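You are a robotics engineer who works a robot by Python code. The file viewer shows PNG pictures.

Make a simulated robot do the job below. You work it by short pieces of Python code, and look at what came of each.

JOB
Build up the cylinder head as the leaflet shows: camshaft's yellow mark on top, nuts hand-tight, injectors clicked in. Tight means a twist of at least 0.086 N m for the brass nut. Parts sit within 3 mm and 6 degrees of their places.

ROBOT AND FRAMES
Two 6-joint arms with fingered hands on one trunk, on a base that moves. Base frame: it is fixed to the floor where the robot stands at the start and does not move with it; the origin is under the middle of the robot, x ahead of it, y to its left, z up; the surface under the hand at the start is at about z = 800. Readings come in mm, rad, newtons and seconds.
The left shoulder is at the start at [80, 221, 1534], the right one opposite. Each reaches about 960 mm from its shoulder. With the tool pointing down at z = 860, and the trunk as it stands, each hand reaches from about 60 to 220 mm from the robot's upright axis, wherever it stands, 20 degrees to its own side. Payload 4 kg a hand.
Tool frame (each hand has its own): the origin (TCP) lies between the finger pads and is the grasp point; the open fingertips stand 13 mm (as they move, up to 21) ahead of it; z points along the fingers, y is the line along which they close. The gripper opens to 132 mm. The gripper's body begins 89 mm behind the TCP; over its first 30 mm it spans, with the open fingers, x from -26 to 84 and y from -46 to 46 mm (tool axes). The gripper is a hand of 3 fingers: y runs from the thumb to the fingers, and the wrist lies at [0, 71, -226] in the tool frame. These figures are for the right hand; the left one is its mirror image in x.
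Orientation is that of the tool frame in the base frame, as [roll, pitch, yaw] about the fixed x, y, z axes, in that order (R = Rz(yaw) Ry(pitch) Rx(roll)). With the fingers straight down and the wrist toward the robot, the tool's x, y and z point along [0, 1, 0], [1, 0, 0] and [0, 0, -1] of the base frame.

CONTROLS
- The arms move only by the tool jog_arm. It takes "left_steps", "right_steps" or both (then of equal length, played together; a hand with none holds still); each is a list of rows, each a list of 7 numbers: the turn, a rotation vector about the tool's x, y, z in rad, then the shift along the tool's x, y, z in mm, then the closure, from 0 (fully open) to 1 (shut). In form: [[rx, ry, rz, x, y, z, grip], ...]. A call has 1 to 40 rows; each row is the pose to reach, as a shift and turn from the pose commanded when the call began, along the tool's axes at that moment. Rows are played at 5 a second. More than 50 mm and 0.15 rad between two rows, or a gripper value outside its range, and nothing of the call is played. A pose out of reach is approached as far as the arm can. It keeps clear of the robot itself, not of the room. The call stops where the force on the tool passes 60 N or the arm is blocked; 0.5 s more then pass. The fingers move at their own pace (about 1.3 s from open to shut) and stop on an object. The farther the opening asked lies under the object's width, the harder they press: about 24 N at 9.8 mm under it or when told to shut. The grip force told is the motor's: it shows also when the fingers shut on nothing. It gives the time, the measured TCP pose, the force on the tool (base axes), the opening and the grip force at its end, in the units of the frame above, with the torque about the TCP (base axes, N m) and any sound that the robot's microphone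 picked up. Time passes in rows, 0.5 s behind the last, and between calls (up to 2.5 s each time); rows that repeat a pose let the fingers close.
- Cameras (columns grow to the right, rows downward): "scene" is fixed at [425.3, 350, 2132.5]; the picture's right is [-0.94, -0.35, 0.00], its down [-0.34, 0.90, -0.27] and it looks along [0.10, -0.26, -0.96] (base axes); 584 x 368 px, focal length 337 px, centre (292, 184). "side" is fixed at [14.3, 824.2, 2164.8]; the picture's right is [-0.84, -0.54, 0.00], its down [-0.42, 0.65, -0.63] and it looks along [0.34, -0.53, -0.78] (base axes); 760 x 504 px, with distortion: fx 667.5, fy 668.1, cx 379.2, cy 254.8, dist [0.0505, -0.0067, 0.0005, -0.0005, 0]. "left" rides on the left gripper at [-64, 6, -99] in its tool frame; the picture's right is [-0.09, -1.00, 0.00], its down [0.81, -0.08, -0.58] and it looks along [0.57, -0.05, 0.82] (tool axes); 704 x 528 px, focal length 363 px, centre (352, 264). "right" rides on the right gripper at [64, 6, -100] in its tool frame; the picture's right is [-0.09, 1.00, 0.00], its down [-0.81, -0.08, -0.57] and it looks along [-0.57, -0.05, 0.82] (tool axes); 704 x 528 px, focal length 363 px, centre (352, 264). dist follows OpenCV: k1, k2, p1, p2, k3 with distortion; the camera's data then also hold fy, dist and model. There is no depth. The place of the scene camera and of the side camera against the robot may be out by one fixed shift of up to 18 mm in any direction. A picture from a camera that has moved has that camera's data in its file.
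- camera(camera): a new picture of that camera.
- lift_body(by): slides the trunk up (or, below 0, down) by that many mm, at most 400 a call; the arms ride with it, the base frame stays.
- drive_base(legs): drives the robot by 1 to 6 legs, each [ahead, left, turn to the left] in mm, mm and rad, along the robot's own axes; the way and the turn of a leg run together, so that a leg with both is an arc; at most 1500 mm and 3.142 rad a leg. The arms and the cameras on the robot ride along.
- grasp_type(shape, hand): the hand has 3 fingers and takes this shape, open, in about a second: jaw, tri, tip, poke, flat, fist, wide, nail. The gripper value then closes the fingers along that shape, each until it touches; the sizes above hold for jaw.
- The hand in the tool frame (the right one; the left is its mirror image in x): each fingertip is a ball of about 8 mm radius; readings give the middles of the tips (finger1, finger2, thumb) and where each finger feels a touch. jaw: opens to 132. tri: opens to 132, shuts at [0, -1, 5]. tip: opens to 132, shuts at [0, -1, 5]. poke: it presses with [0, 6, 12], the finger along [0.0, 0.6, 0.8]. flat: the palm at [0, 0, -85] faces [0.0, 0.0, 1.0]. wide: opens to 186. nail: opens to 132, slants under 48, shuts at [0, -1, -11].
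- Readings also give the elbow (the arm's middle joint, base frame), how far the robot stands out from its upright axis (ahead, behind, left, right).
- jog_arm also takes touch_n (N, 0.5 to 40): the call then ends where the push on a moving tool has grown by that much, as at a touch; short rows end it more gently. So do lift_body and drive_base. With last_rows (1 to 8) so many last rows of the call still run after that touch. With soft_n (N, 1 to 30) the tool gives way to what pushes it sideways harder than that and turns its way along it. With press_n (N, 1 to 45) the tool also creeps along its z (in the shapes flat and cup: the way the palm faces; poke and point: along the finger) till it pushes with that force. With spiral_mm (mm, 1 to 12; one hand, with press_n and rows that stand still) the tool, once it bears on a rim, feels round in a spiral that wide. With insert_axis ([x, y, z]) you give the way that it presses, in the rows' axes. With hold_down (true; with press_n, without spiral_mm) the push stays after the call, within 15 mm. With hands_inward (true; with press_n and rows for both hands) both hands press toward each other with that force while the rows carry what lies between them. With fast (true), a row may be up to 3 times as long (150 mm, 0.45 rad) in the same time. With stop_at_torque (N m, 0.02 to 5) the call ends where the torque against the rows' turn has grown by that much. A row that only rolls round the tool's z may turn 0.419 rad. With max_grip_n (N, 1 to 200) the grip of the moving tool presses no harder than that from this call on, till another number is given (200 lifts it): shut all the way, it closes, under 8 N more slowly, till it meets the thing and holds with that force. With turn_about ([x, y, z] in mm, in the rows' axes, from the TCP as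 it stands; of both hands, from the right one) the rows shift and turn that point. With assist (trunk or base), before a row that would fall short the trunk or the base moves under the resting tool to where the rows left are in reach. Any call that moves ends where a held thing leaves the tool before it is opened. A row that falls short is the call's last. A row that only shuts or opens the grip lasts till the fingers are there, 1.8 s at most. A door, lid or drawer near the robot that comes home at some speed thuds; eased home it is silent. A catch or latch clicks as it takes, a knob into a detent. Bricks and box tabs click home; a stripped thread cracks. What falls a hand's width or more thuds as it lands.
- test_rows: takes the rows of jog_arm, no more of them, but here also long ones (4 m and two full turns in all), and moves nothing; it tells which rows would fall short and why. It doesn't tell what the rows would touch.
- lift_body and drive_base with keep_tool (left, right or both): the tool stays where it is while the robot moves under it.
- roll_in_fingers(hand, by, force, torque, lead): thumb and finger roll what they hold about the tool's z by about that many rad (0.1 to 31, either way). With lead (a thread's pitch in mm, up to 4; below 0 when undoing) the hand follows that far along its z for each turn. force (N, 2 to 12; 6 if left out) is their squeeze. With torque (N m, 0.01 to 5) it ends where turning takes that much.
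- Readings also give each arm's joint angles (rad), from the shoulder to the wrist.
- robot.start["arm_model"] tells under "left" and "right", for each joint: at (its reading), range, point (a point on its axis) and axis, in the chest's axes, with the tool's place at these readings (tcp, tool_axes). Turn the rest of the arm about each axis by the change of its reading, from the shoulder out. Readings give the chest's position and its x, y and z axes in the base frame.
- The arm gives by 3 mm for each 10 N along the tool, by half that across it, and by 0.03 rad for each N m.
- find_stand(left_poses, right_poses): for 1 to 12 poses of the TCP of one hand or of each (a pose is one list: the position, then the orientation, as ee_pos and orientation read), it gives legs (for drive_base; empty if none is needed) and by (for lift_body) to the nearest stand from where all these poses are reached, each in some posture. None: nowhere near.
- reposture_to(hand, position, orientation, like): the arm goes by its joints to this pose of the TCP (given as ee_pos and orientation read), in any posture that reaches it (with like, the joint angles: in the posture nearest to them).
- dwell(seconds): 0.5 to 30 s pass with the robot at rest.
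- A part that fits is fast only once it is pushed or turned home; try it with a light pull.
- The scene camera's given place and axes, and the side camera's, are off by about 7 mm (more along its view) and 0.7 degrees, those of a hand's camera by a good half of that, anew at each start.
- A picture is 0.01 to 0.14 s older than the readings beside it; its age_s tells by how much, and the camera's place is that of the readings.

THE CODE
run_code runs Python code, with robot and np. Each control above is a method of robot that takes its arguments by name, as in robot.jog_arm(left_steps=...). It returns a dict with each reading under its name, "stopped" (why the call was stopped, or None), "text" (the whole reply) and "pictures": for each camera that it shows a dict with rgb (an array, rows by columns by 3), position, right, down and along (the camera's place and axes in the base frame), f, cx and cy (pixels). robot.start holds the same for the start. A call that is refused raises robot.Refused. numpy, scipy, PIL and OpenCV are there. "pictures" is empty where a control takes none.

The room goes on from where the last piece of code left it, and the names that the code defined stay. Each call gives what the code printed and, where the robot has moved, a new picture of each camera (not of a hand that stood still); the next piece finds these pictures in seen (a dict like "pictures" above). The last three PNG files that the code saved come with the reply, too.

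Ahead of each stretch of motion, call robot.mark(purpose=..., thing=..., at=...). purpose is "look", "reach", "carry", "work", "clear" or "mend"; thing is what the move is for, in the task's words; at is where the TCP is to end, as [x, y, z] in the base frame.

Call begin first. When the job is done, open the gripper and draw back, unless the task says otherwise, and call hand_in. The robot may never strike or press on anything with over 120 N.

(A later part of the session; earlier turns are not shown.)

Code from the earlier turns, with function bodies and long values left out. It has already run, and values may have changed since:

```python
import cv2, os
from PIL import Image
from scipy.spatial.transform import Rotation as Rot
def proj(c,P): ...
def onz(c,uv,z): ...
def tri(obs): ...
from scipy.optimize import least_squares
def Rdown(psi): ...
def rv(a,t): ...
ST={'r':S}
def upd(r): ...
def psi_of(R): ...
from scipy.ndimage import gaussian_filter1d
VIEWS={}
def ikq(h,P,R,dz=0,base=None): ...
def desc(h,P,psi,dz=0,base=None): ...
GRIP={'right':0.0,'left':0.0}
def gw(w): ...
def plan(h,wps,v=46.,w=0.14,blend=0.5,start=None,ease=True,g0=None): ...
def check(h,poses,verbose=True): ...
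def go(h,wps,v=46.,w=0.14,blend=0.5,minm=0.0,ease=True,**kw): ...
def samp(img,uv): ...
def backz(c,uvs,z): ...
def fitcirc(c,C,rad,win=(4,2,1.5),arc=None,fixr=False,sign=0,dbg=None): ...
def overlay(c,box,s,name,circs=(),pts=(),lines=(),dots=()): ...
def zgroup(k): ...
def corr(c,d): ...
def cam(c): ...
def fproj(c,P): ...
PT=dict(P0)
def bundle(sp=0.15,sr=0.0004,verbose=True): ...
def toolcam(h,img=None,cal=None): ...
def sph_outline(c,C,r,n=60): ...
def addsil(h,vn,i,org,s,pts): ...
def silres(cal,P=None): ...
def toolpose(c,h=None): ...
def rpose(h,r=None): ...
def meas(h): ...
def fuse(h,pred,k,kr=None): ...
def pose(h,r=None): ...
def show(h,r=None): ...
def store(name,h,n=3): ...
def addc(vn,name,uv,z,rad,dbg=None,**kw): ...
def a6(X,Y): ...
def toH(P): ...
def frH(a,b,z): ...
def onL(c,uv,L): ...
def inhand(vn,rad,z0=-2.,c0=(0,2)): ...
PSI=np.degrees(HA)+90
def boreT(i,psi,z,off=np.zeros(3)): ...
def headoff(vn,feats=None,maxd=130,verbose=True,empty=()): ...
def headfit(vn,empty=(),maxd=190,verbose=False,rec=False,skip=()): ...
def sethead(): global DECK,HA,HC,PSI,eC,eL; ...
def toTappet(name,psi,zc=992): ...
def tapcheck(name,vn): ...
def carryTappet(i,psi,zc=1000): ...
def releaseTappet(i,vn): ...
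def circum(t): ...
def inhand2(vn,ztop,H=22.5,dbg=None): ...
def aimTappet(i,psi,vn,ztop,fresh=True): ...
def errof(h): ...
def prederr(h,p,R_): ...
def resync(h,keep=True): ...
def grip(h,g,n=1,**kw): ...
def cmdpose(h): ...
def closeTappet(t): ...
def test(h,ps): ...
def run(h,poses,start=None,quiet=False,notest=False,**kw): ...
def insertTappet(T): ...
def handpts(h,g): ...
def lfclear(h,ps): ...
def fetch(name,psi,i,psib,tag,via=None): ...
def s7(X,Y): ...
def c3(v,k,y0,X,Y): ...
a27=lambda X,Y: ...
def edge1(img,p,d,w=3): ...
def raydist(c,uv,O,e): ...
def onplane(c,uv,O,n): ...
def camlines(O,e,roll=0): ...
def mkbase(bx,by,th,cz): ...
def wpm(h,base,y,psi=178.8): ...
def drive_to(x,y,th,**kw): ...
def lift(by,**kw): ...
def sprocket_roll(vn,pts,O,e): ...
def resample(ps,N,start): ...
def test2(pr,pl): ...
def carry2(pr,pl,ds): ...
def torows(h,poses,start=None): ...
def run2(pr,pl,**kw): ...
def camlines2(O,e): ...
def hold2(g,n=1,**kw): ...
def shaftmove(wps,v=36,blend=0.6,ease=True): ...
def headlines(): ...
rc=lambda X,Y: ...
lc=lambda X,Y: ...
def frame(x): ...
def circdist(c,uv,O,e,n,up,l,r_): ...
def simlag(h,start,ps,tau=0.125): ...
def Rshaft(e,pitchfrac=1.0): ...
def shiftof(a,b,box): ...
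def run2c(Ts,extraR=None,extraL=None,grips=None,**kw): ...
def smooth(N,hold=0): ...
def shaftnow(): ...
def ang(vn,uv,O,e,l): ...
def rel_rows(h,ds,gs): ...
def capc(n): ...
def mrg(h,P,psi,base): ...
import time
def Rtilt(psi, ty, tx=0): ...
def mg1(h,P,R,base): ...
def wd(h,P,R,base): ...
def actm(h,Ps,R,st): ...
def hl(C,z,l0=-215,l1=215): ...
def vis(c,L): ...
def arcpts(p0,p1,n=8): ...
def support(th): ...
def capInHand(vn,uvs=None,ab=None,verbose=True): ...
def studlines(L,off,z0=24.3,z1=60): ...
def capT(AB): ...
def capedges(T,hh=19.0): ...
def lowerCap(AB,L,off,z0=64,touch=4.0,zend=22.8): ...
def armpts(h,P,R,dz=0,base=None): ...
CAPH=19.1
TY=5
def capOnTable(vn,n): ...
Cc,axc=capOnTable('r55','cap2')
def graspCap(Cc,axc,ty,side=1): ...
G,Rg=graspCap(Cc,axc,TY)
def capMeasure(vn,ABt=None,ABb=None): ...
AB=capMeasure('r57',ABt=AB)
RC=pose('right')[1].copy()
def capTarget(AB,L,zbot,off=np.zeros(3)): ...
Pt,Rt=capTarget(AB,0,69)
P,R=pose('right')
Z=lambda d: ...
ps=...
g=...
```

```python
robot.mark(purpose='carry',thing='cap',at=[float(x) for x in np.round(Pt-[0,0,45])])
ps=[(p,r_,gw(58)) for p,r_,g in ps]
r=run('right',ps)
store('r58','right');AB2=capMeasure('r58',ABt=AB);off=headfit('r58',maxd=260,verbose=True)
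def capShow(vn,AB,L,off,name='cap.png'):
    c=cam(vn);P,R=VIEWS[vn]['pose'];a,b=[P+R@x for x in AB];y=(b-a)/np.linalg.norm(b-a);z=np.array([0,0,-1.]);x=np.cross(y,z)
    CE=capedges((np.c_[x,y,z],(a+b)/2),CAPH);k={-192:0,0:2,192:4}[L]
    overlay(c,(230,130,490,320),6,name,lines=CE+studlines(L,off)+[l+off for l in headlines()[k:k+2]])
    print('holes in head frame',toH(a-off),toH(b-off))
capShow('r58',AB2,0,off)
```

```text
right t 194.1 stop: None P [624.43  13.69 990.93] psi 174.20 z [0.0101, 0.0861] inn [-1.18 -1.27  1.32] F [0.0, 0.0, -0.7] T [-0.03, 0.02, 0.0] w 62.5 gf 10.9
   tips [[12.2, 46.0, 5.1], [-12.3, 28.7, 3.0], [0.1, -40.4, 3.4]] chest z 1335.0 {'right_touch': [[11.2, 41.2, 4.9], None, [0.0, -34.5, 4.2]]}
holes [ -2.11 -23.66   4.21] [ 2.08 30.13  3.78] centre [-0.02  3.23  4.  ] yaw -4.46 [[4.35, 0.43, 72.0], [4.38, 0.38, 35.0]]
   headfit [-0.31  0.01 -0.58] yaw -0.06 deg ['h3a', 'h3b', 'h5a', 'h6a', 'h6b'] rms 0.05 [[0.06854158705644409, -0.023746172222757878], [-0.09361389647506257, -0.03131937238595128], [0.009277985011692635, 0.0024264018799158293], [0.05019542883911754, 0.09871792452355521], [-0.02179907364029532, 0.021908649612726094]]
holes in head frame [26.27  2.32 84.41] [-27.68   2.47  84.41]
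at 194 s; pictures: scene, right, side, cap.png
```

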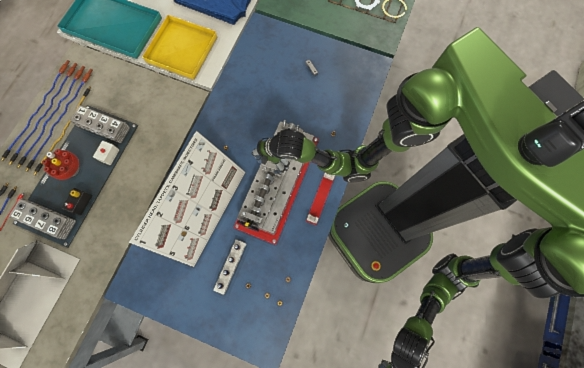

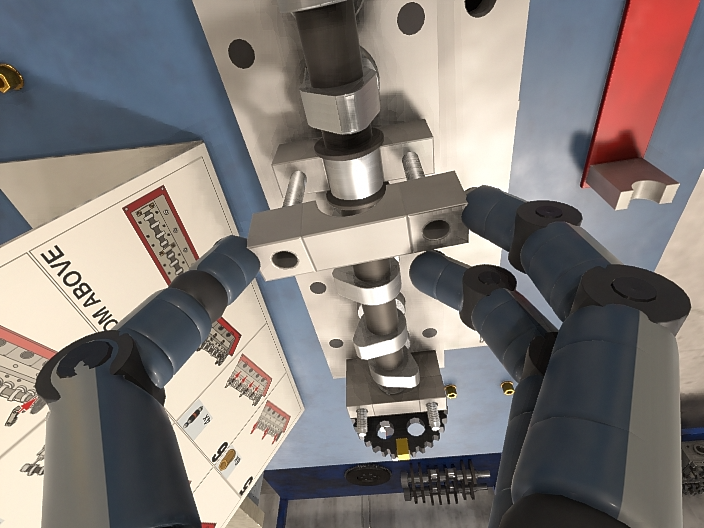

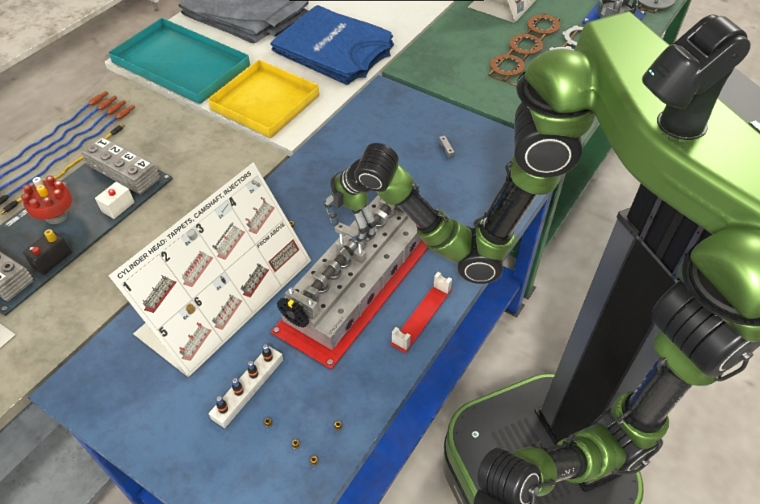

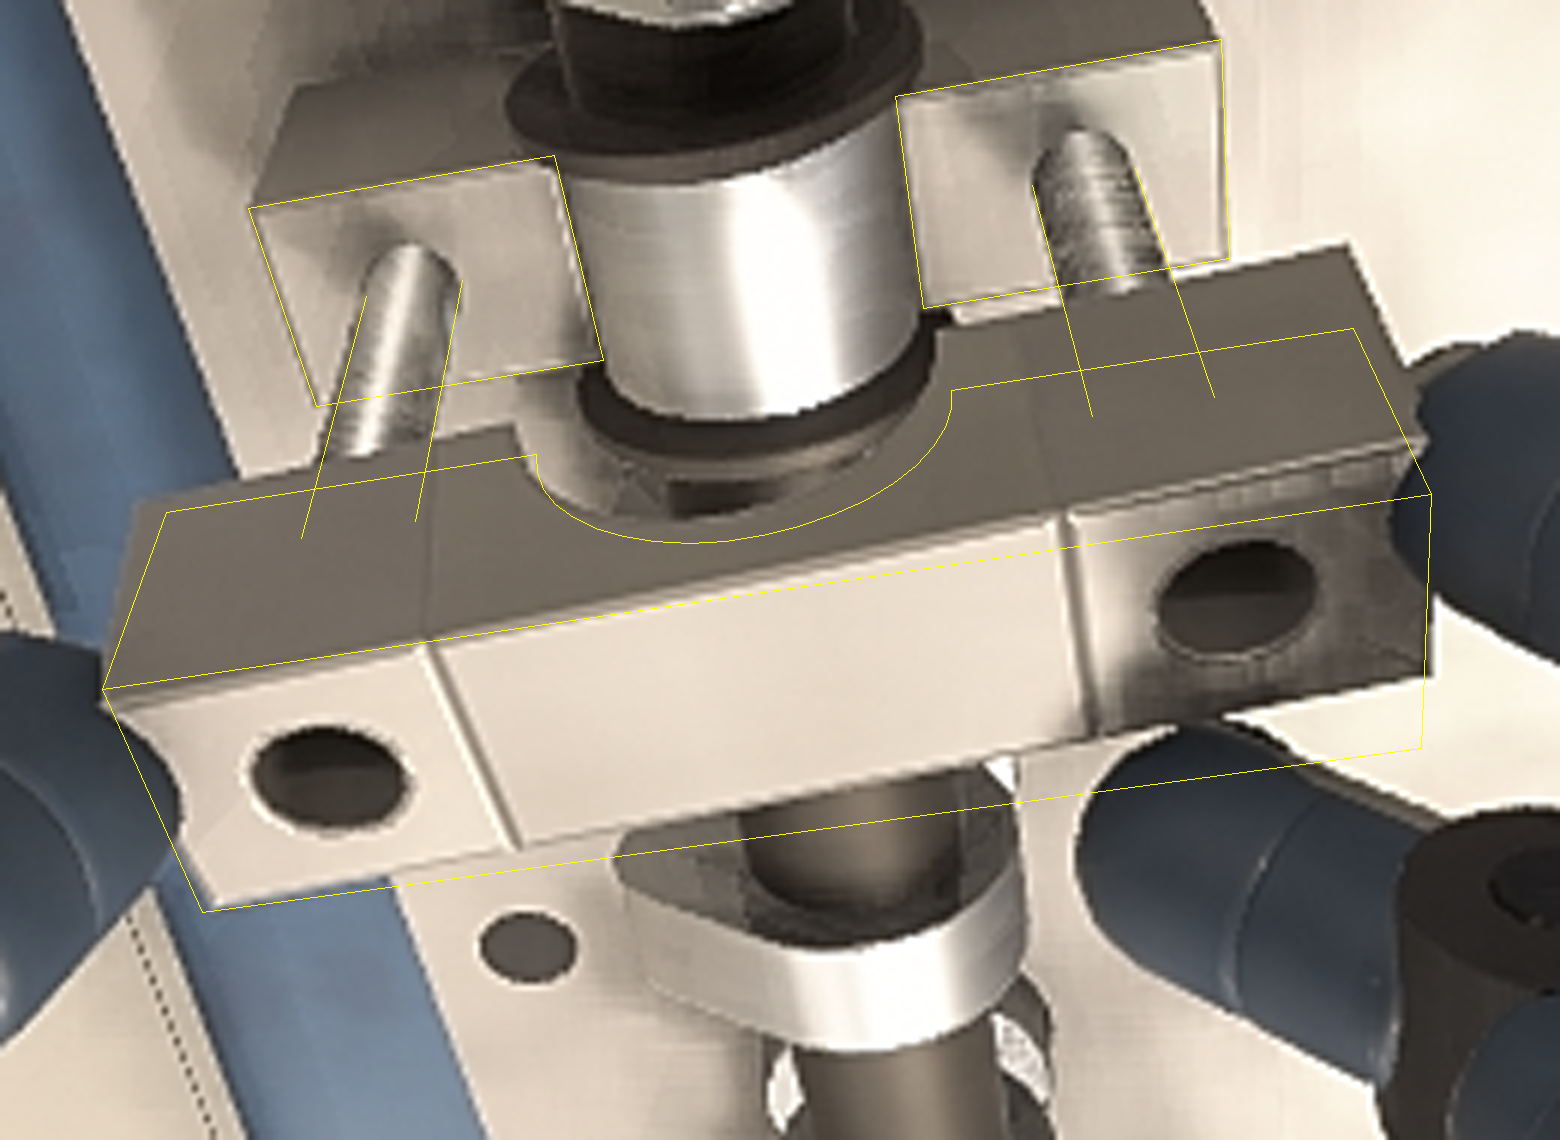

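```python
def capmodel():
    """points on visible edges: (point, tangent, sign of the brightness step or 0)"""
    E=[];h=CAPH
    def seg(a,b,n,tag):
        a,b=np.array(a,float),np.array(b,float)
        for t in np.linspace(0,1,n): E.append((a+(b-a)*t,(b-a)/np.linalg.norm(b-a),tag))
    seg((9,-36,h),(9,-15,h),10,'bot');seg((9,15,h),(9,36,h),10,'bot')
    seg((9,-35,0),(9,35,0),24,'front');seg((-9,-35,0),(-9,35,0),24,'back')
    for s in(-1,1):
        seg((9,38*s,4),(9,38*s,h-2),6,'end')
        for t in np.linspace(0,2*np.pi,24,endpoint=False): E.append((np.array([4.45*np.cos(t),27*s+4.45*np.sin(t),0]),np.array([-np.sin(t),np.cos(t),0]),'hole'))
    for t in np.linspace(.15,np.pi-.15,16): E.append((np.array([9,13.3*np.cos(t),h-13.3*np.sin(t)]),np.array([0,-np.sin(t),-np.cos(t)]),'arch'))
    return np.array([e[0] for e in E]),np.array([e[1] for e in E]),[e[2] for e in E]
def edgefit(c,T,model,wins=(4,2.5,1.5,1.5),prior=None,verbose=True):
    X,Tg,tags=model;R,o=T;img=c['rgb'];tags=np.array(tags)
    for wn in wins:
        Y=o+X@R.T;uv=proj(c,Y);tg=proj(c,Y+0.05*Tg@R.T)-uv;nr=np.c_[tg[:,1],-tg[:,0]];nr/=np.linalg.norm(nr,axis=1)[:,None]
        t=np.arange(-wn-1,wn+1.01,0.125);v=samp(img,uv[:,None,:]+t[None,:,None]*nr[:,None,:])
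        g=np.linalg.norm(gaussian_filter1d(v,4,axis=1,order=1),axis=2);g[:,:8]=-1;g[:,-8:]=-1
        k=g.argmax(1);e=uv+t[k][:,None]*nr;st=g.max(1);ok=(st>0.2*np.median(st))&(k>8)&(k<len(t)-9)
        def f(x):
            Rn=Rot.from_rotvec(x[3:]).as_matrix()@R;d=((proj(c,o+x[:3]+X[ok]@Rn.T)-e[ok])*nr[ok]).sum(1)/0.3
            return d if prior is None else np.r_[d,prior(Rn,o+x[:3])]
        s=least_squares(f,np.zeros(6),loss='cauchy',f_scale=1.2,x_scale=[1,1,1,.02,.02,.02]);R=Rot.from_rotvec(s.x[3:]).as_matrix()@R;o=o+s.x[:3]
    if verbose:
        d=s.fun[:ok.sum()]*0.3;print({k:(int((tags[ok]==k).sum()),round(float(np.median(d[tags[ok]==k])),2)) for k in dict.fromkeys(tags[ok])})
    return R,o
def capFit(vn,T0,name=None):
    c=toolcam('right',VIEWS[vn]['rgb']);T=edgefit(c,T0,capmodel());P,R=VIEWS[vn]['pose'];Rb=R@T[0]
    print(vn,'centre in tool',T[1],'rot(deg)',np.degrees(Rot.from_matrix(T[0]).as_rotvec()),'| level error: roll %.1f pitch %.1f deg'%(np.degrees(np.arcsin(Rb[2,0])),np.degrees(np.arcsin(Rb[2,1]))))
    if name: overlay(c,(230,130,490,320),6,name,lines=capedges(T,CAPH))
    return T
c=toolcam('right',VIEWS['r58']['rgb']);h=CAPH
Xm=np.array([(9,-38,h),(9,38,h),(9,38,0),(-9,38,0),(-9,-38,0),(9,-38,0),(9,-13.3,h),(9,13.3,h),(0,-27,0),(0,27,0)],float)
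U=(np.array([(137,500),(1348,243),(1428,440),(1433,676),(208,910),(100,700),(513,425),(935,332),(328,778),(1238,598)])+.5)/6+[230,130]
s=least_squares(lambda x:(proj(c,x[:3]+Xm@Rot.from_rotvec(x[3:]).as_matrix().T)-U).ravel(),np.zeros(6));print(s.x[:3],np.degrees(s.x[3:]),np.abs(s.fun).max())
T58=capFit('r58',(Rot.from_rotvec(s.x[3:]).as_matrix(),s.x[:3]),'cap.png')
P_,R_=VIEWS['r57']['pose'];a,b=[R_@x for x in AB];y=(b-a)/np.linalg.norm(b-a);z=np.array([0,0,-1.]);T57=capFit('r57',(R_.T@np.c_[np.cross(y,z),y,z],(AB[0]+AB[1])/2))
T53=capFit('r53',(rv([0,0,1],np.radians(3.3)),np.array([-2.4,3.5,-1])))
T51=capFit('r51',(np.eye(3),np.array([-.4,0,-.5])))
```

```text
[2.18 3.51 3.58] [ 1.48 10.55 -7.02] 1.159309568648382
{np.str_('bot'): (19, 0.35), np.str_('front'): (21, 1.12), np.str_('back'): (24, -0.16), np.str_('end'): (7, 0.05), np.str_('hole'): (48, -0.11), np.str_('arch'): (15, 0.26)}
r58 centre in tool [2.2  3.54 3.32] rot(deg) [ 1.66 12.07 -7.13] | level error: roll 7.2 pitch -1.6 deg
{np.str_('bot'): (20, 0.14), np.str_('front'): (24, -0.0), np.str_('back'): (24, -0.06), np.str_('end'): (10, -0.0), np.str_('hole'): (48, 0.11), np.str_('arch'): (16, -0.13)}
r57 centre in tool [ 2.61  2.91 -1.13] rot(deg) [ 1.13  3.4  -3.72] | level error: roll -1.4 pitch -1.3 deg
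{np.str_('bot'): (10, 0.02), np.str_('front'): (20, -0.08), np.str_('back'): (24, -0.06), np.str_('hole'): (48, -0.11), np.str_('arch'): (16, 0.13)}
r53 centre in tool [-2.32  3.5  -0.93] rot(deg) [-0.03 -0.01  3.3 ] | level error: roll -0.1 pitch -0.0 deg
{np.str_('bot'): (19, 0.13), np.str_('front'): (24, -0.0), np.str_('back'): (24, -0.06), np.str_('end'): (12, 0.06), np.str_('hole'): (48, -0.0), np.str_('arch'): (16, -0.25)}
r51 centre in tool [-0.38  0.02 -0.54] rot(deg) [-0.25 -0.55  0.29] | level error: roll -0.7 pitch 0.2 deg
at 194 s; pictures: cap.png
```

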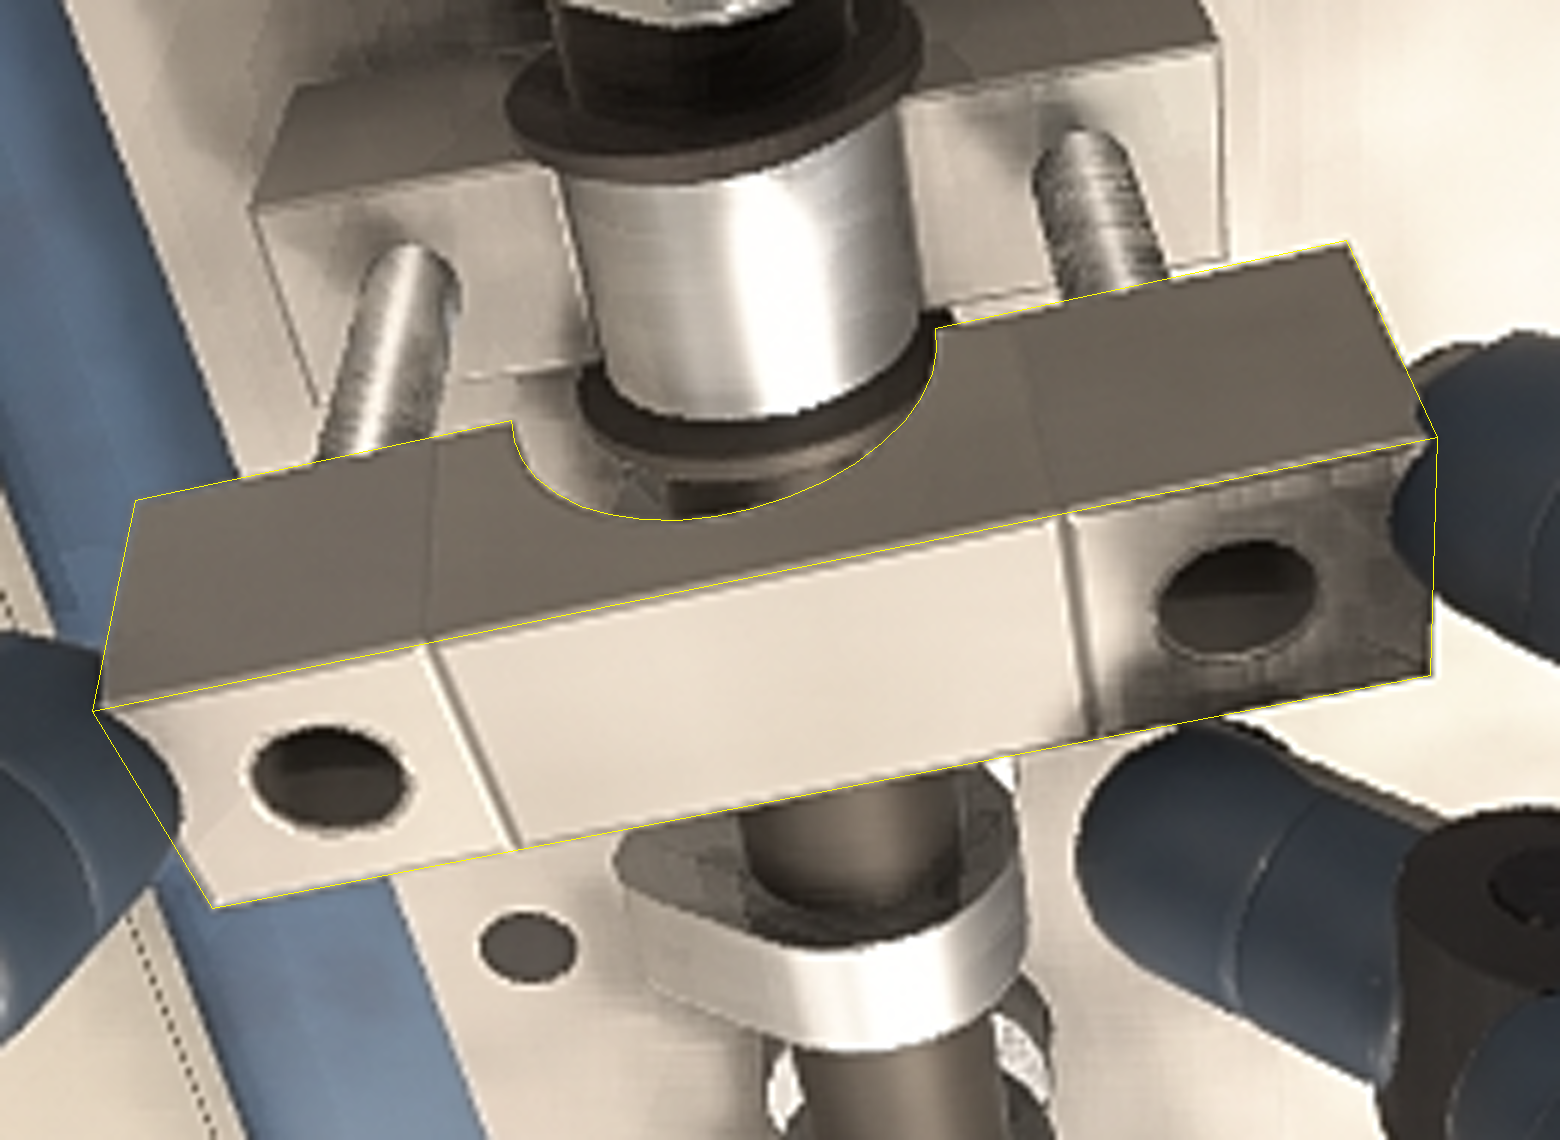

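```python
store('r59','right');T59=capFit('r59',T58)
def capPose(T,L,zbot,off):
    Rd=Rdown(PSI);R=Rd@T[0].T;return frH(0,L,zbot+CAPH)+off-R@T[1],R
def capWhere(T,off,PR=None):
    P,R=PR or pose('right');return [np.round(toH(P+R@(T[1]+T[0]@[0,s,CAPH])-off),2).tolist() for s in(-27,27)]
Tm=(Rot.from_rotvec(0.7*Rot.from_matrix(T59[0]).as_rotvec()+0.3*s.x[3:]).as_matrix(),0.7*T59[1]+0.3*s.x[:3])
for T in(T58,T59,Tm,(Rot.from_rotvec(s.x[3:]).as_matrix(),s.x[:3])): print(capWhere(T,off))
for z in(65,24):
    Pt,Rt=capPose(Tm,0,z,off);print(toH(Pt),psi_of(Rt),Rt[:,2],ikq('right',Pt,Rt)[1:3],[np.round(toH(Pt+Rt@t)) for t in np.array(ST['r']['right_fingertips'])],toH(Pt+Rt@[84,6,-89]))
```

```text
{np.str_('bot'): (19, 0.35), np.str_('front'): (22, 1.14), np.str_('back'): (24, -0.15), np.str_('end'): (7, 0.04), np.str_('hole'): (48, -0.11), np.str_('arch'): (15, 0.25)}
r59 centre in tool [2.19 3.54 3.33] rot(deg) [ 1.65 12.11 -7.15] | level error: roll 7.3 pitch -1.6 deg
[[26.4, -1.03, 66.7], [-27.53, -3.4, 65.19]]
[[26.4, -1.03, 66.68], [-27.53, -3.41, 65.2]]
[[26.4, -0.89, 66.58], [-27.53, -3.23, 65.11]]
[[26.39, -0.55, 66.35], [-27.55, -2.79, 64.92]]
[ 3.52  1.01 87.14] 171.93528008842776 [-0.01  0.2  -0.98] (np.float64(0.18662354767710942), 3) [array([-44.,  -4.,  82.]), array([-23.,  17.,  88.]), array([44., -3., 82.])] [-11.65 -97.96 157.76]
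[ 3.52  1.01 46.14] 171.93528008842776 [-0.01  0.2  -0.98] (np.float64(0.2397945792757592), 3) [array([-44.,  -4.,  41.]), array([-23.,  17.,  47.]), array([44., -3., 41.])] [-11.65 -97.96 116.76]
at 194 s; pictures: none, as the robot has not moved
```

```python
g=GRIP['right'];Pt,Rt=capPose(Tm,0,65.5,off)
r=run('right',plan('right',[(Pt,Rt,g)],v=10,w=0.07,ease=False))
store('r60','right');T60=capFit('r60',T59,'cap.png');off=headfit('r60',maxd=260);w_=capWhere(T60,off);print(w_)
def lowerCap(T,L,off,z0=63,touch=4.0,zend=22.8):
    g=GRIP['right'];ps=[]
    for z in [z0,z0-2.5,z0-5,z0-8]+list(np.arange(z0-12.5,zend+1,-4.5))+[zend]:
        Pt,Rt=capPose(T,L,z,off);ps.append((Pt,Rt,g))
    r=run('right',ps,touch_n=touch);print('cap bottom holes at',capWhere(T,off));return r
if max(abs(w_[0][0]-27),abs(w_[1][0]+27),abs(w_[0][1]),abs(w_[1][1]))<1.5:
    r=lowerCap(T60,0,off)
    store('r61','right');T61=capFit('r61',T60,'cap2.png');off2=headfit('r61',maxd=260);print(capWhere(T61,off2))
```

```text
right t 195.8 stop: None P [626.18  12.96 990.67] psi 171.97 z [-0.0113, 0.2029] inn [ 1.97  0.25 -0.46] F [0.3, 0.1, -0.5] T [0.04, 0.0, 0.01] w 62.5 gf 11.1
   tips [[12.2, 46.0, 5.1], [-12.3, 28.7, 3.0], [0.1, -40.4, 3.4]] chest z 1335.0 {'right_touch': [[11.3, 41.7, 5.2], None, [1.1, -33.4, 4.1]]}
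{np.str_('bot'): (19, 0.11), np.str_('front'): (17, -0.02), np.str_('back'): (24, -0.12), np.str_('end'): (9, 0.02), np.str_('hole'): (48, 0.04), np.str_('arch'): (16, 0.03)}
r60 centre in tool [2.4  3.52 3.18] rot(deg) [ 1.47 11.08 -7.21] | level error: roll -0.6 pitch 0.1 deg
   headfit [-0.85 -0.17  0.33] yaw -0.11 deg ['h3a', 'h5a', 'h6a', 'h6b', 'i3', 'i4'] rms 0.08 
[[27.93, 0.25, 64.62], [-26.07, 0.11, 64.71]]
right t 199.1 stop: stopped in row 11 (right hand): the force on the tool changed by as much as was asked; the commanded pose now lies on the row's line, as far along as the tool got P [625.57  13.15 950.38] psi 171.74 z [-0.0091, 0.1936] inn [0.45 1.23 0.1 ] F [0.1, -2.5, 0.0] T [-0.01, -0.03, 0.01] w 62.5 gf 10.9
   tips [[12.2, 46.0, 5.1], [-12.3, 28.7, 3.0], [-0.5, -40.7, 4.7]] chest z 1334.9 {'right_touch': [[11.2, 41.3, 5.4], None, [1.2, -34.5, 3.4]], 'stopped in row 11 (right hand)': "the force on the tool changed by as much as was asked; the commanded pose now lies on the row's line, as far along as the tool got"}
cap bottom holes at [[27.34, 0.12, 24.38], [-26.66, 0.19, 24.38]]
{np.str_('bot'): (17, -0.13), np.str_('front'): (23, -0.03), np.str_('back'): (19, 0.03), np.str_('end'): (12, -0.01), np.str_('hole'): (39, -0.01), np.str_('arch'): (10, -0.18)}
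r61 centre in tool [2.43 3.28 3.24] rot(deg) [ 1.26 10.37 -7.29] | level error: roll -0.7 pitch 0.1 deg
   headfit [-0.21 -0.41  0.38] yaw 0.15 deg ['h3a', 'h3b', 'h5a', 'h5b', 'h6a', 'h6b'] rms 0.09 
[[26.87, 0.59, 24.19], [-27.13, 0.57, 24.33]]
at 199 s; pictures: scene, right, side, cap.png, cap2.png
```

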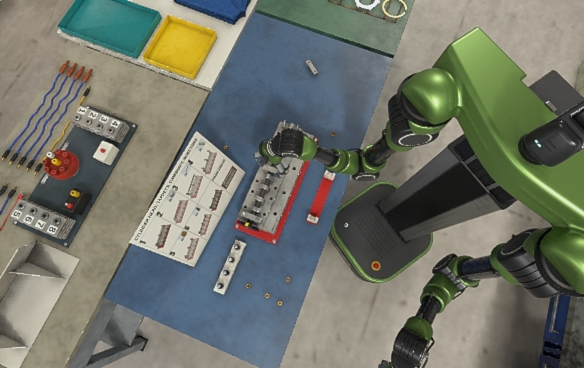

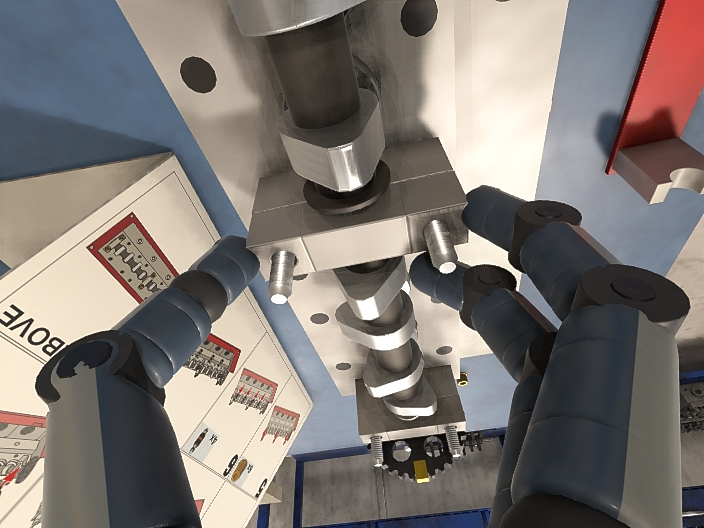

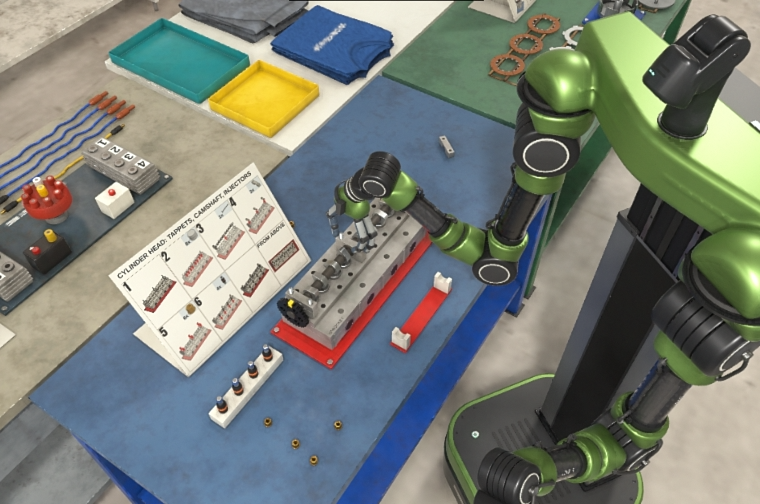

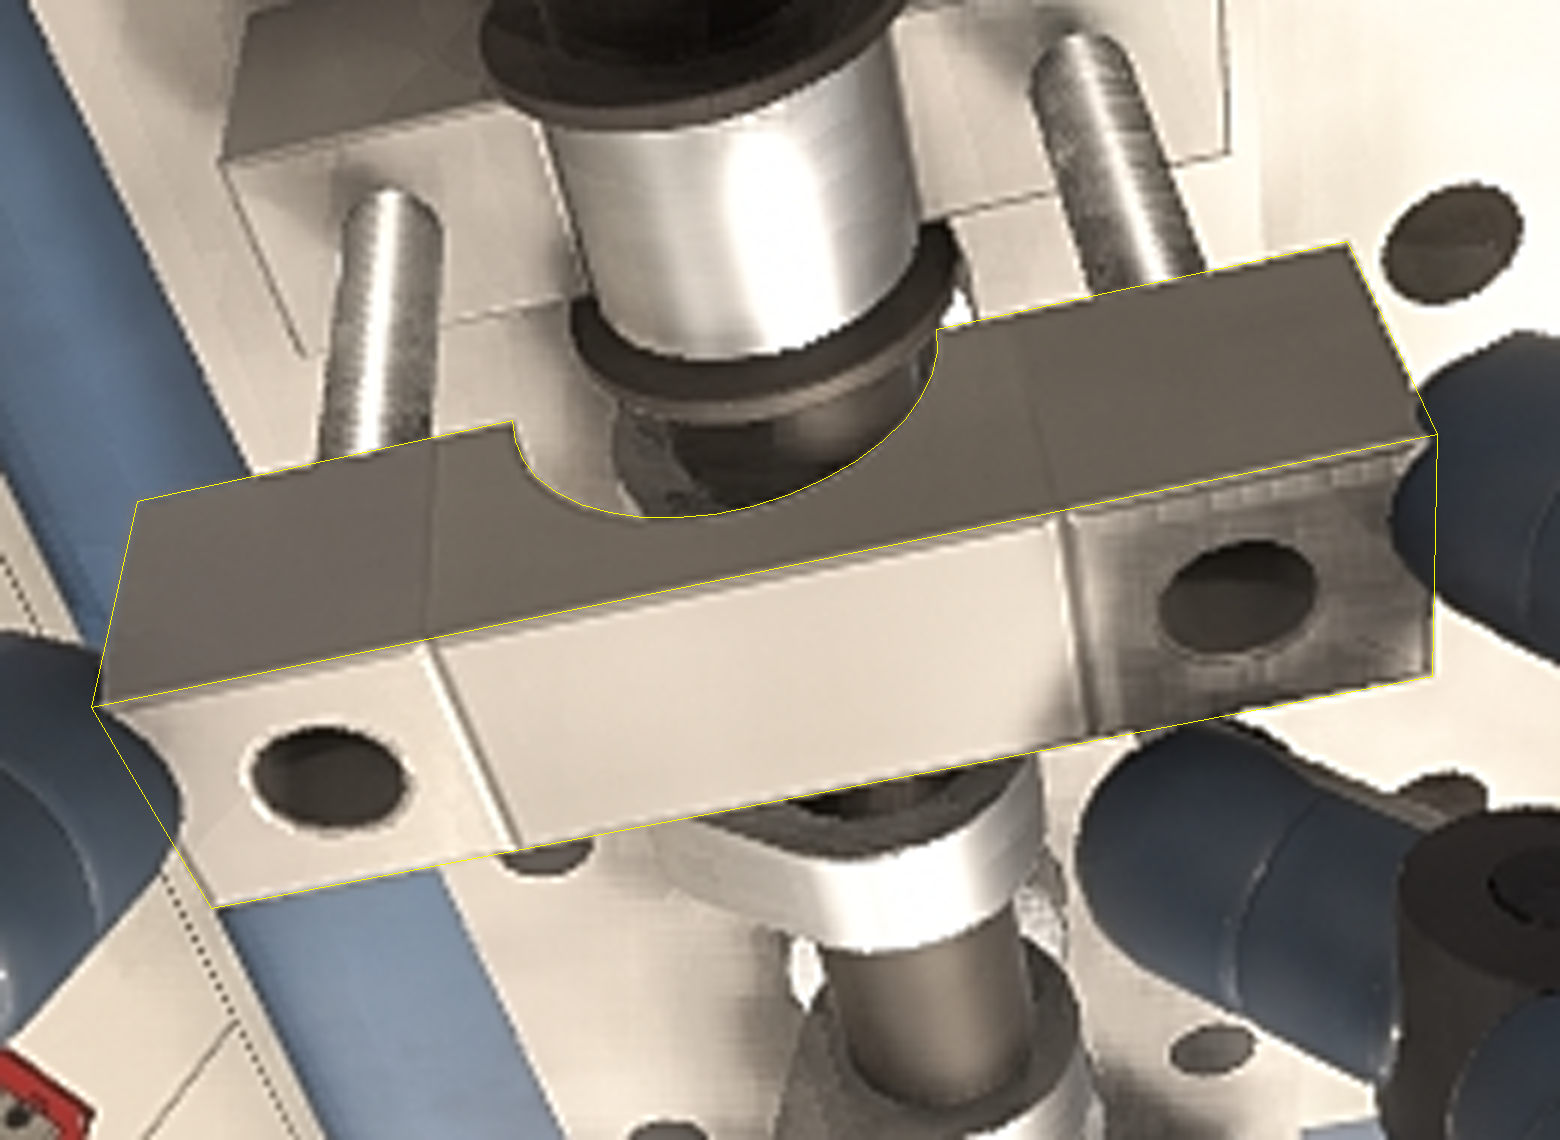

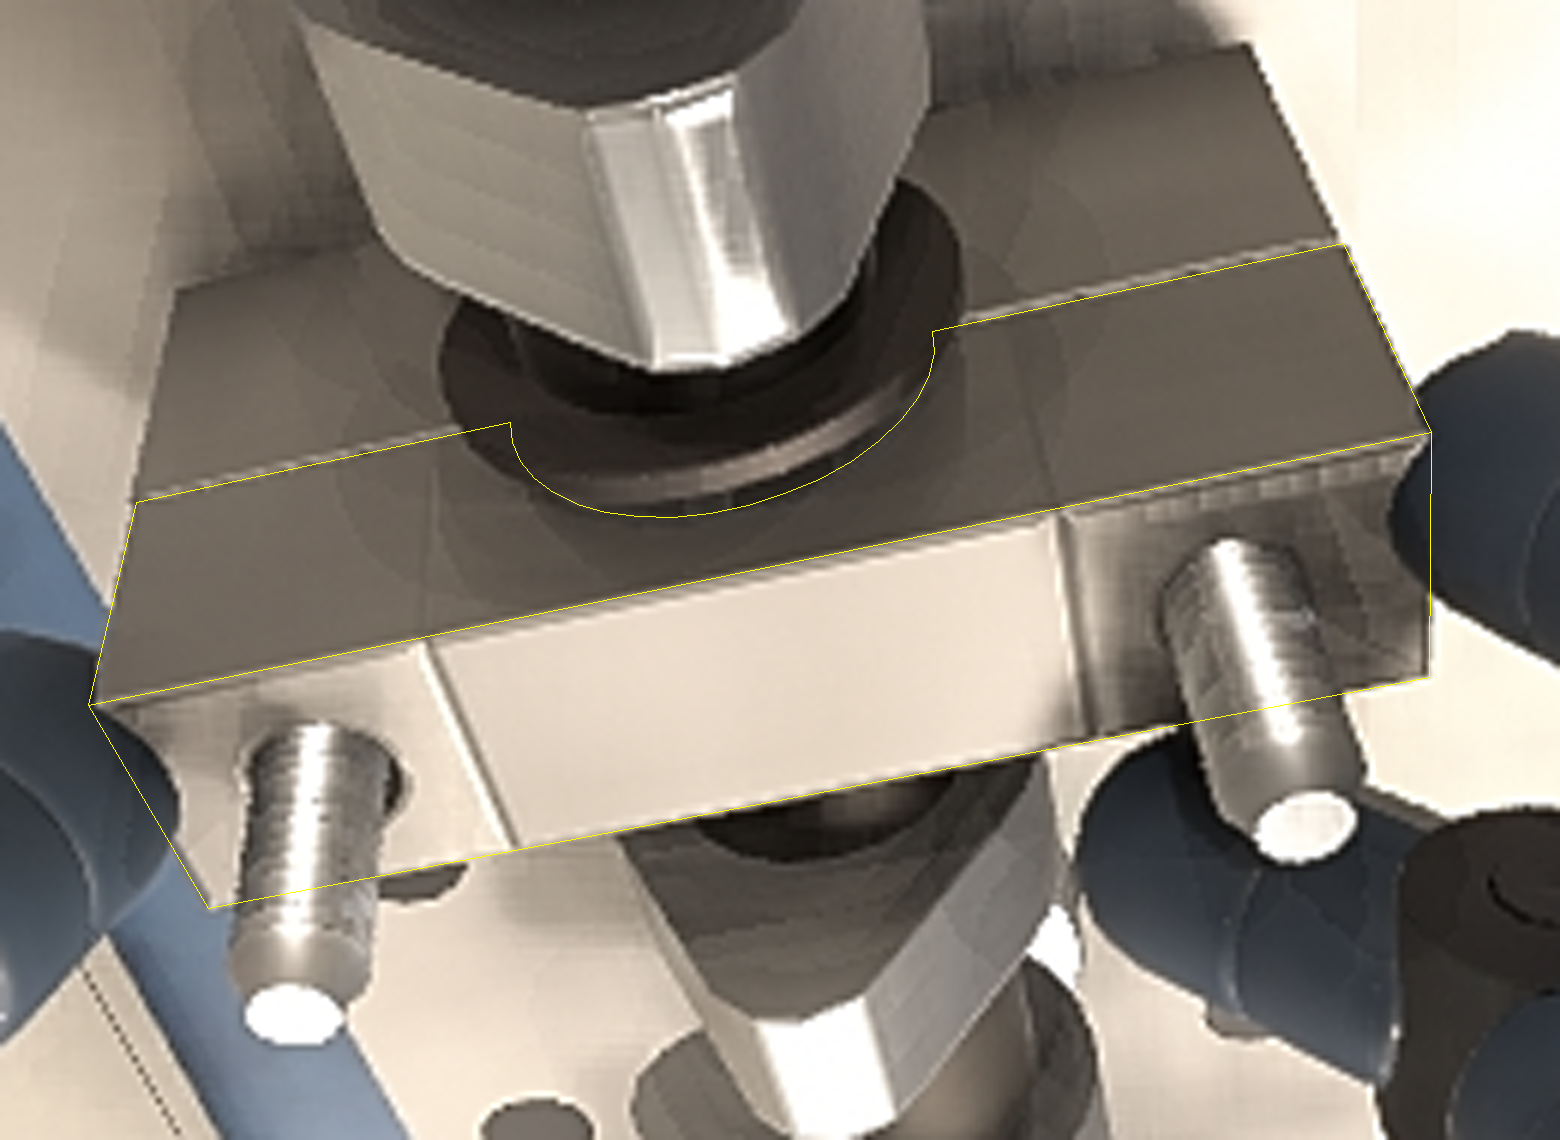

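```python
def zoom(vn,P,half,s,name=None,**kw):
    c=cam(vn);u,v=proj(c,P)[0];x0=int(max(0,u-half));y0=int(max(0,v-half));return overlay(c,(x0,y0,x0+2*half,y0+2*half),s,name,**kw)
ims=[]
for vn in('r25a','r50','r48'):
    ims.append(zoom(vn,PT['nutL']-[0,0,3],26,11))
ims=[cv2.copyMakeBorder(i,0,572-i.shape[0],0,572-i.shape[1],cv2.BORDER_CONSTANT) for i in ims]
Image.fromarray(np.hstack(ims)).save('nuts.png')
ims=[zoom('r61',frH(27,0,52),36,10),zoom('r54',frH(-27,192,52),36,10)]
Image.fromarray(np.hstack(ims)).save('studs.png')
for vn in('r25a','r50','r48'):
    c=cam(vn);u,v=proj(c,PT['nutL']-[0,0,3])[0];print(vn,int(u-26),int(v-26),c['position'])
```

```text
r25a 377 375 [ 847.47 -225.26  926.8 ]
r50 290 269 [ 708.38 -118.95 1006.4 ]
r48 305 210 [ 707.87 -124.21 1094.13]
at 199 s; pictures: nuts.png, studs.png
```

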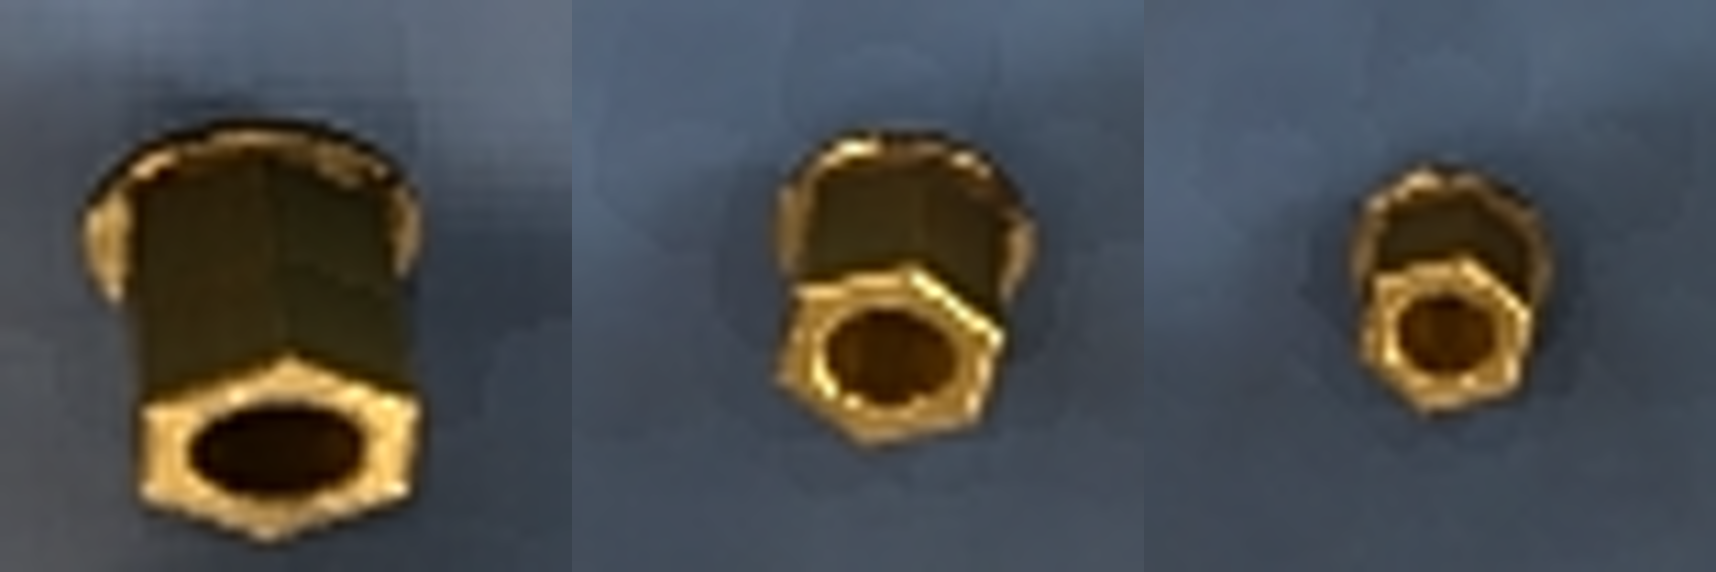

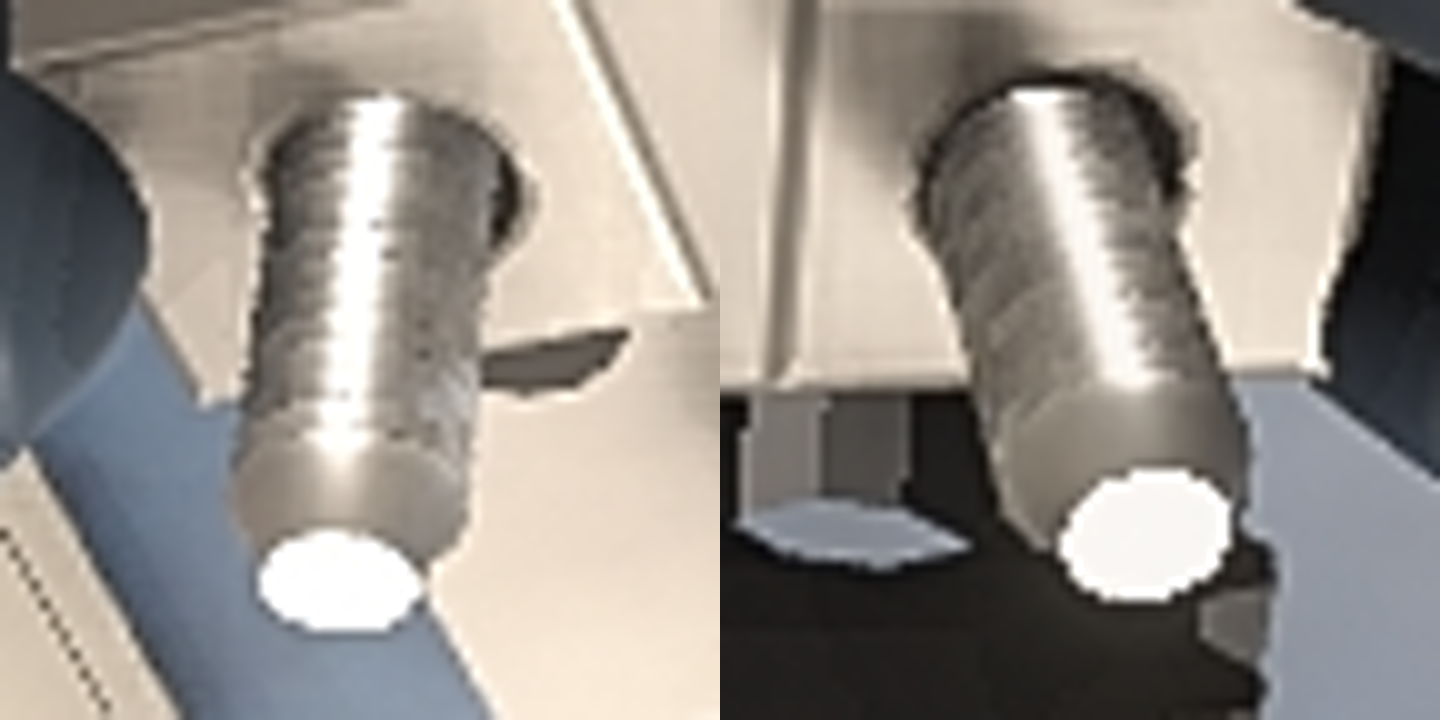

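```python
o_={'r25a':(377,375,0),'r50':(290,269,572),'r48':(305,210,1144)}
def px(vn,X,Y): x0,y0,dx=o_[vn];return np.array([(X-dx+.5)/11+x0,(Y+.5)/11+y0])
top=tri([(cam('r25a'),px('r25a',278,448)),(cam('r50'),px('r50',890,356)),(cam('r48'),px('r48',1445,334))]);print('top',top)
fl=tri([(cam('r25a'),px('r25a',252,232)),(cam('r50'),px('r50',904,235)),(cam('r48'),px('r48',1450,260))]);print('flange',fl)
zt=top[0][2]
for vn,pts_ in(('r25a',[(287,355),(420,398),(415,495),(268,545),(138,497),(140,405)]),('r50',[(917,265),(1003,335),(983,418),(868,445),(778,378),(795,285)])):
    Q=np.array([onz(cam(vn),px(vn,*p),zt) for p in pts_]);m_=Q.mean(0);print(m_,np.linalg.norm((Q-m_)[:,:2],axis=1),np.round(np.degrees(np.arctan2((Q-m_)[:,1],(Q-m_)[:,0]))%60))
c=cam('r25a');print('flange width',np.linalg.norm(onz(c,px('r25a',82,235),803)-onz(c,px('r25a',422,225),803)),'hole',np.linalg.norm(onz(c,px('r25a',188,450),zt)-onz(c,px('r25a',366,445),zt)))
# height of the seam and of the flange's top on the near corner
Qn=onz(c,px('r25a',287,355),zt)
for Y,X in((275,275),(155,262)):
    zs=np.linspace(795,zt,200);e=[np.linalg.norm(proj(c,np.r_[Qn[:2],z])[0]-px('r25a',X,Y)) for z in zs];print(zs[np.argmin(e)],min(e))
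```

```text
top (array([861.73, -47.18, 814.15]), [np.float64(1.5088192881741864), np.float64(0.8949844361235478), np.float64(0.7037796480067686)])
flange (array([861.7 , -47.23, 802.18]), [np.float64(1.5350847058154846), np.float64(0.9721914445984456), np.float64(0.6958826856339796)])
[863.   -45.06 814.15] [7.87 7.84 8.03 8.2  7.72 7.91] [18. 21. 18. 18. 18. 18.]
[860.5  -47.4  814.15] [7.67 7.37 7.74 7.85 7.53 8.1 ] [18. 16. 20. 19. 18. 18.]
flange width 17.251197385366165 hole 8.661178730131425
809.8198016114002 0.17132896873195283
802.9872956736767 0.055765997134406504
at 199 s; pictures: none, as the robot has not moved
```

```python
CZ=np.arange(1200,1585,40)
NUTS={'nutL':(861.3,-48),'nutR':(461.1,-272),'n1':(561.5,432),'n2':(432,357),'n3':(484,440),'n4':(432,447)}
INJ=[(647,316),(649,366),(650,415),(651,465)]
def best(h,Ps,psis,st):
    bm=None
    for psi in psis:
        m=actm(h,Ps,Rdown(psi),st);ok=CZ[m>0.12]
        sc=(len(ok),m.max())
        if bm is None or sc>bm[0]: bm=(sc,'%.2f psi%d [%s]'%(m.max(),psi,'%d-%d'%(ok.min(),ok.max()) if len(ok) else ''))
    return bm[1]
V=lambda xy,*zs:[np.r_[xy,z] for z in zs]
t0=time.time()
for st in[(60,-150,0),(55,-150,0.15),(48,-170,0.3),(40,-190,0.42)]:
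    print(st)
    print('  R cap1',best('right',V((653.9,-537.1),820,860),[137.2,140.7],st),'| p1',best('right',[frH(0,-192,z) for z in(42,95)],[176,179],st),'| nutL',best('right',V(NUTS['nutL'],816,850),[168,108],st),'| nutR',best('right',V(NUTS['nutR'],816,880),[100,120,140,160],st),'| p3',best('right',[frH(C,192,z) for C in(-27,27) for z in(58,88)],[160,180,200],st))
    print('  L',[best('left',V(NUTS[n],816,880),[-90,-110,-130],st) for n in('n1','n2','n4')],'| p1',best('left',[frH(C,-192,z) for C in(-27,27) for z in(58,88)],[-150,-170],st),'| p2',best('left',[frH(C,0,z) for C in(-27,27) for z in(58,88)],[-130,-150],st))
    print('  L inj',[best('left',V(INJ[i],865,940),[-100,-130],st) for i in(0,3)],'holes',[best('left',[frH(-68,L,z) for z in(20,90)],[-100,-130,-160],st) for L in(-140,140)])
print(time.time()-t0)
```

```text
(60, -150, 0)
  R cap1 0.64 psi137 [1200-1560] | p1 0.43 psi176 [1280-1560] | nutL -1.00 psi168 [] | nutR 0.87 psi160 [1280-1560] | p3 0.43 psi200 [1200-1320]
  L ['0.62 psi-110 [1200-1560]', '0.93 psi-90 [1240-1560]', '0.84 psi-90 [1200-1560]'] | p1 0.66 psi-170 [1320-1560] | p2 0.64 psi-150 [1320-1560]
  L inj ['0.48 psi-130 [1200-1560]', '0.74 psi-100 [1200-1480]'] holes ['0.67 psi-160 [1360-1560]', '0.68 psi-130 [1360-1560]']
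(55, -150, 0.15)
  R cap1 0.55 psi137 [1200-1560] | p1 0.41 psi176 [1320-1560] | nutL 0.27 psi168 [1200-1200] | nutR 0.82 psi160 [1320-1560] | p3 0.49 psi200 [1200-1400]
  L ['0.72 psi-90 [1200-1520]', '0.68 psi-110 [1240-1560]', '0.85 psi-90 [1200-1560]'] | p1 0.67 psi-170 [1280-1560] | p2 0.66 psi-150 [1320-1560]
  L inj ['0.54 psi-130 [1200-1560]', '0.72 psi-100 [1200-1440]'] holes ['0.71 psi-160 [1320-1560]', '0.71 psi-130 [1360-1560]']
(48, -170, 0.3)
  R cap1 0.52 psi137 [1200-1560] | p1 0.43 psi176 [1320-1560] | nutL 0.59 psi168 [1200-1240] | nutR 0.76 psi140 [1320-1560] | p3 0.51 psi200 [1200-1440]
  L ['0.64 psi-110 [1200-1480]', '0.72 psi-110 [1200-1560]', '0.84 psi-90 [1200-1560]'] | p1 0.64 psi-170 [1240-1560] | p2 0.63 psi-150 [1280-1560]
  L inj ['0.48 psi-130 [1200-1520]', '0.23 psi-130 [1200-1400]'] holes ['0.73 psi-160 [1280-1560]', '0.70 psi-130 [1320-1560]']
(40, -190, 0.42)
  R cap1 0.50 psi137 [1200-1560] | p1 0.45 psi176 [1320-1560] | nutL 0.62 psi168 [1200-1280] | nutR 0.74 psi140 [1320-1560] | p3 0.57 psi200 [1200-1440]
  L ['0.66 psi-90 [1200-1400]', '0.75 psi-110 [1200-1560]', '0.82 psi-90 [1200-1520]'] | p1 0.57 psi-170 [1200-1560] | p2 0.60 psi-150 [1240-1560]
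  L inj ['0.46 psi-130 [1200-1440]', '0.20 psi-130 [1200-1280]'] holes ['0.68 psi-160 [1280-1560]', '0.69 psi-130 [1280-1560]']
13.122997760772705
at 199 s; pictures: none, as the robot has not moved
```

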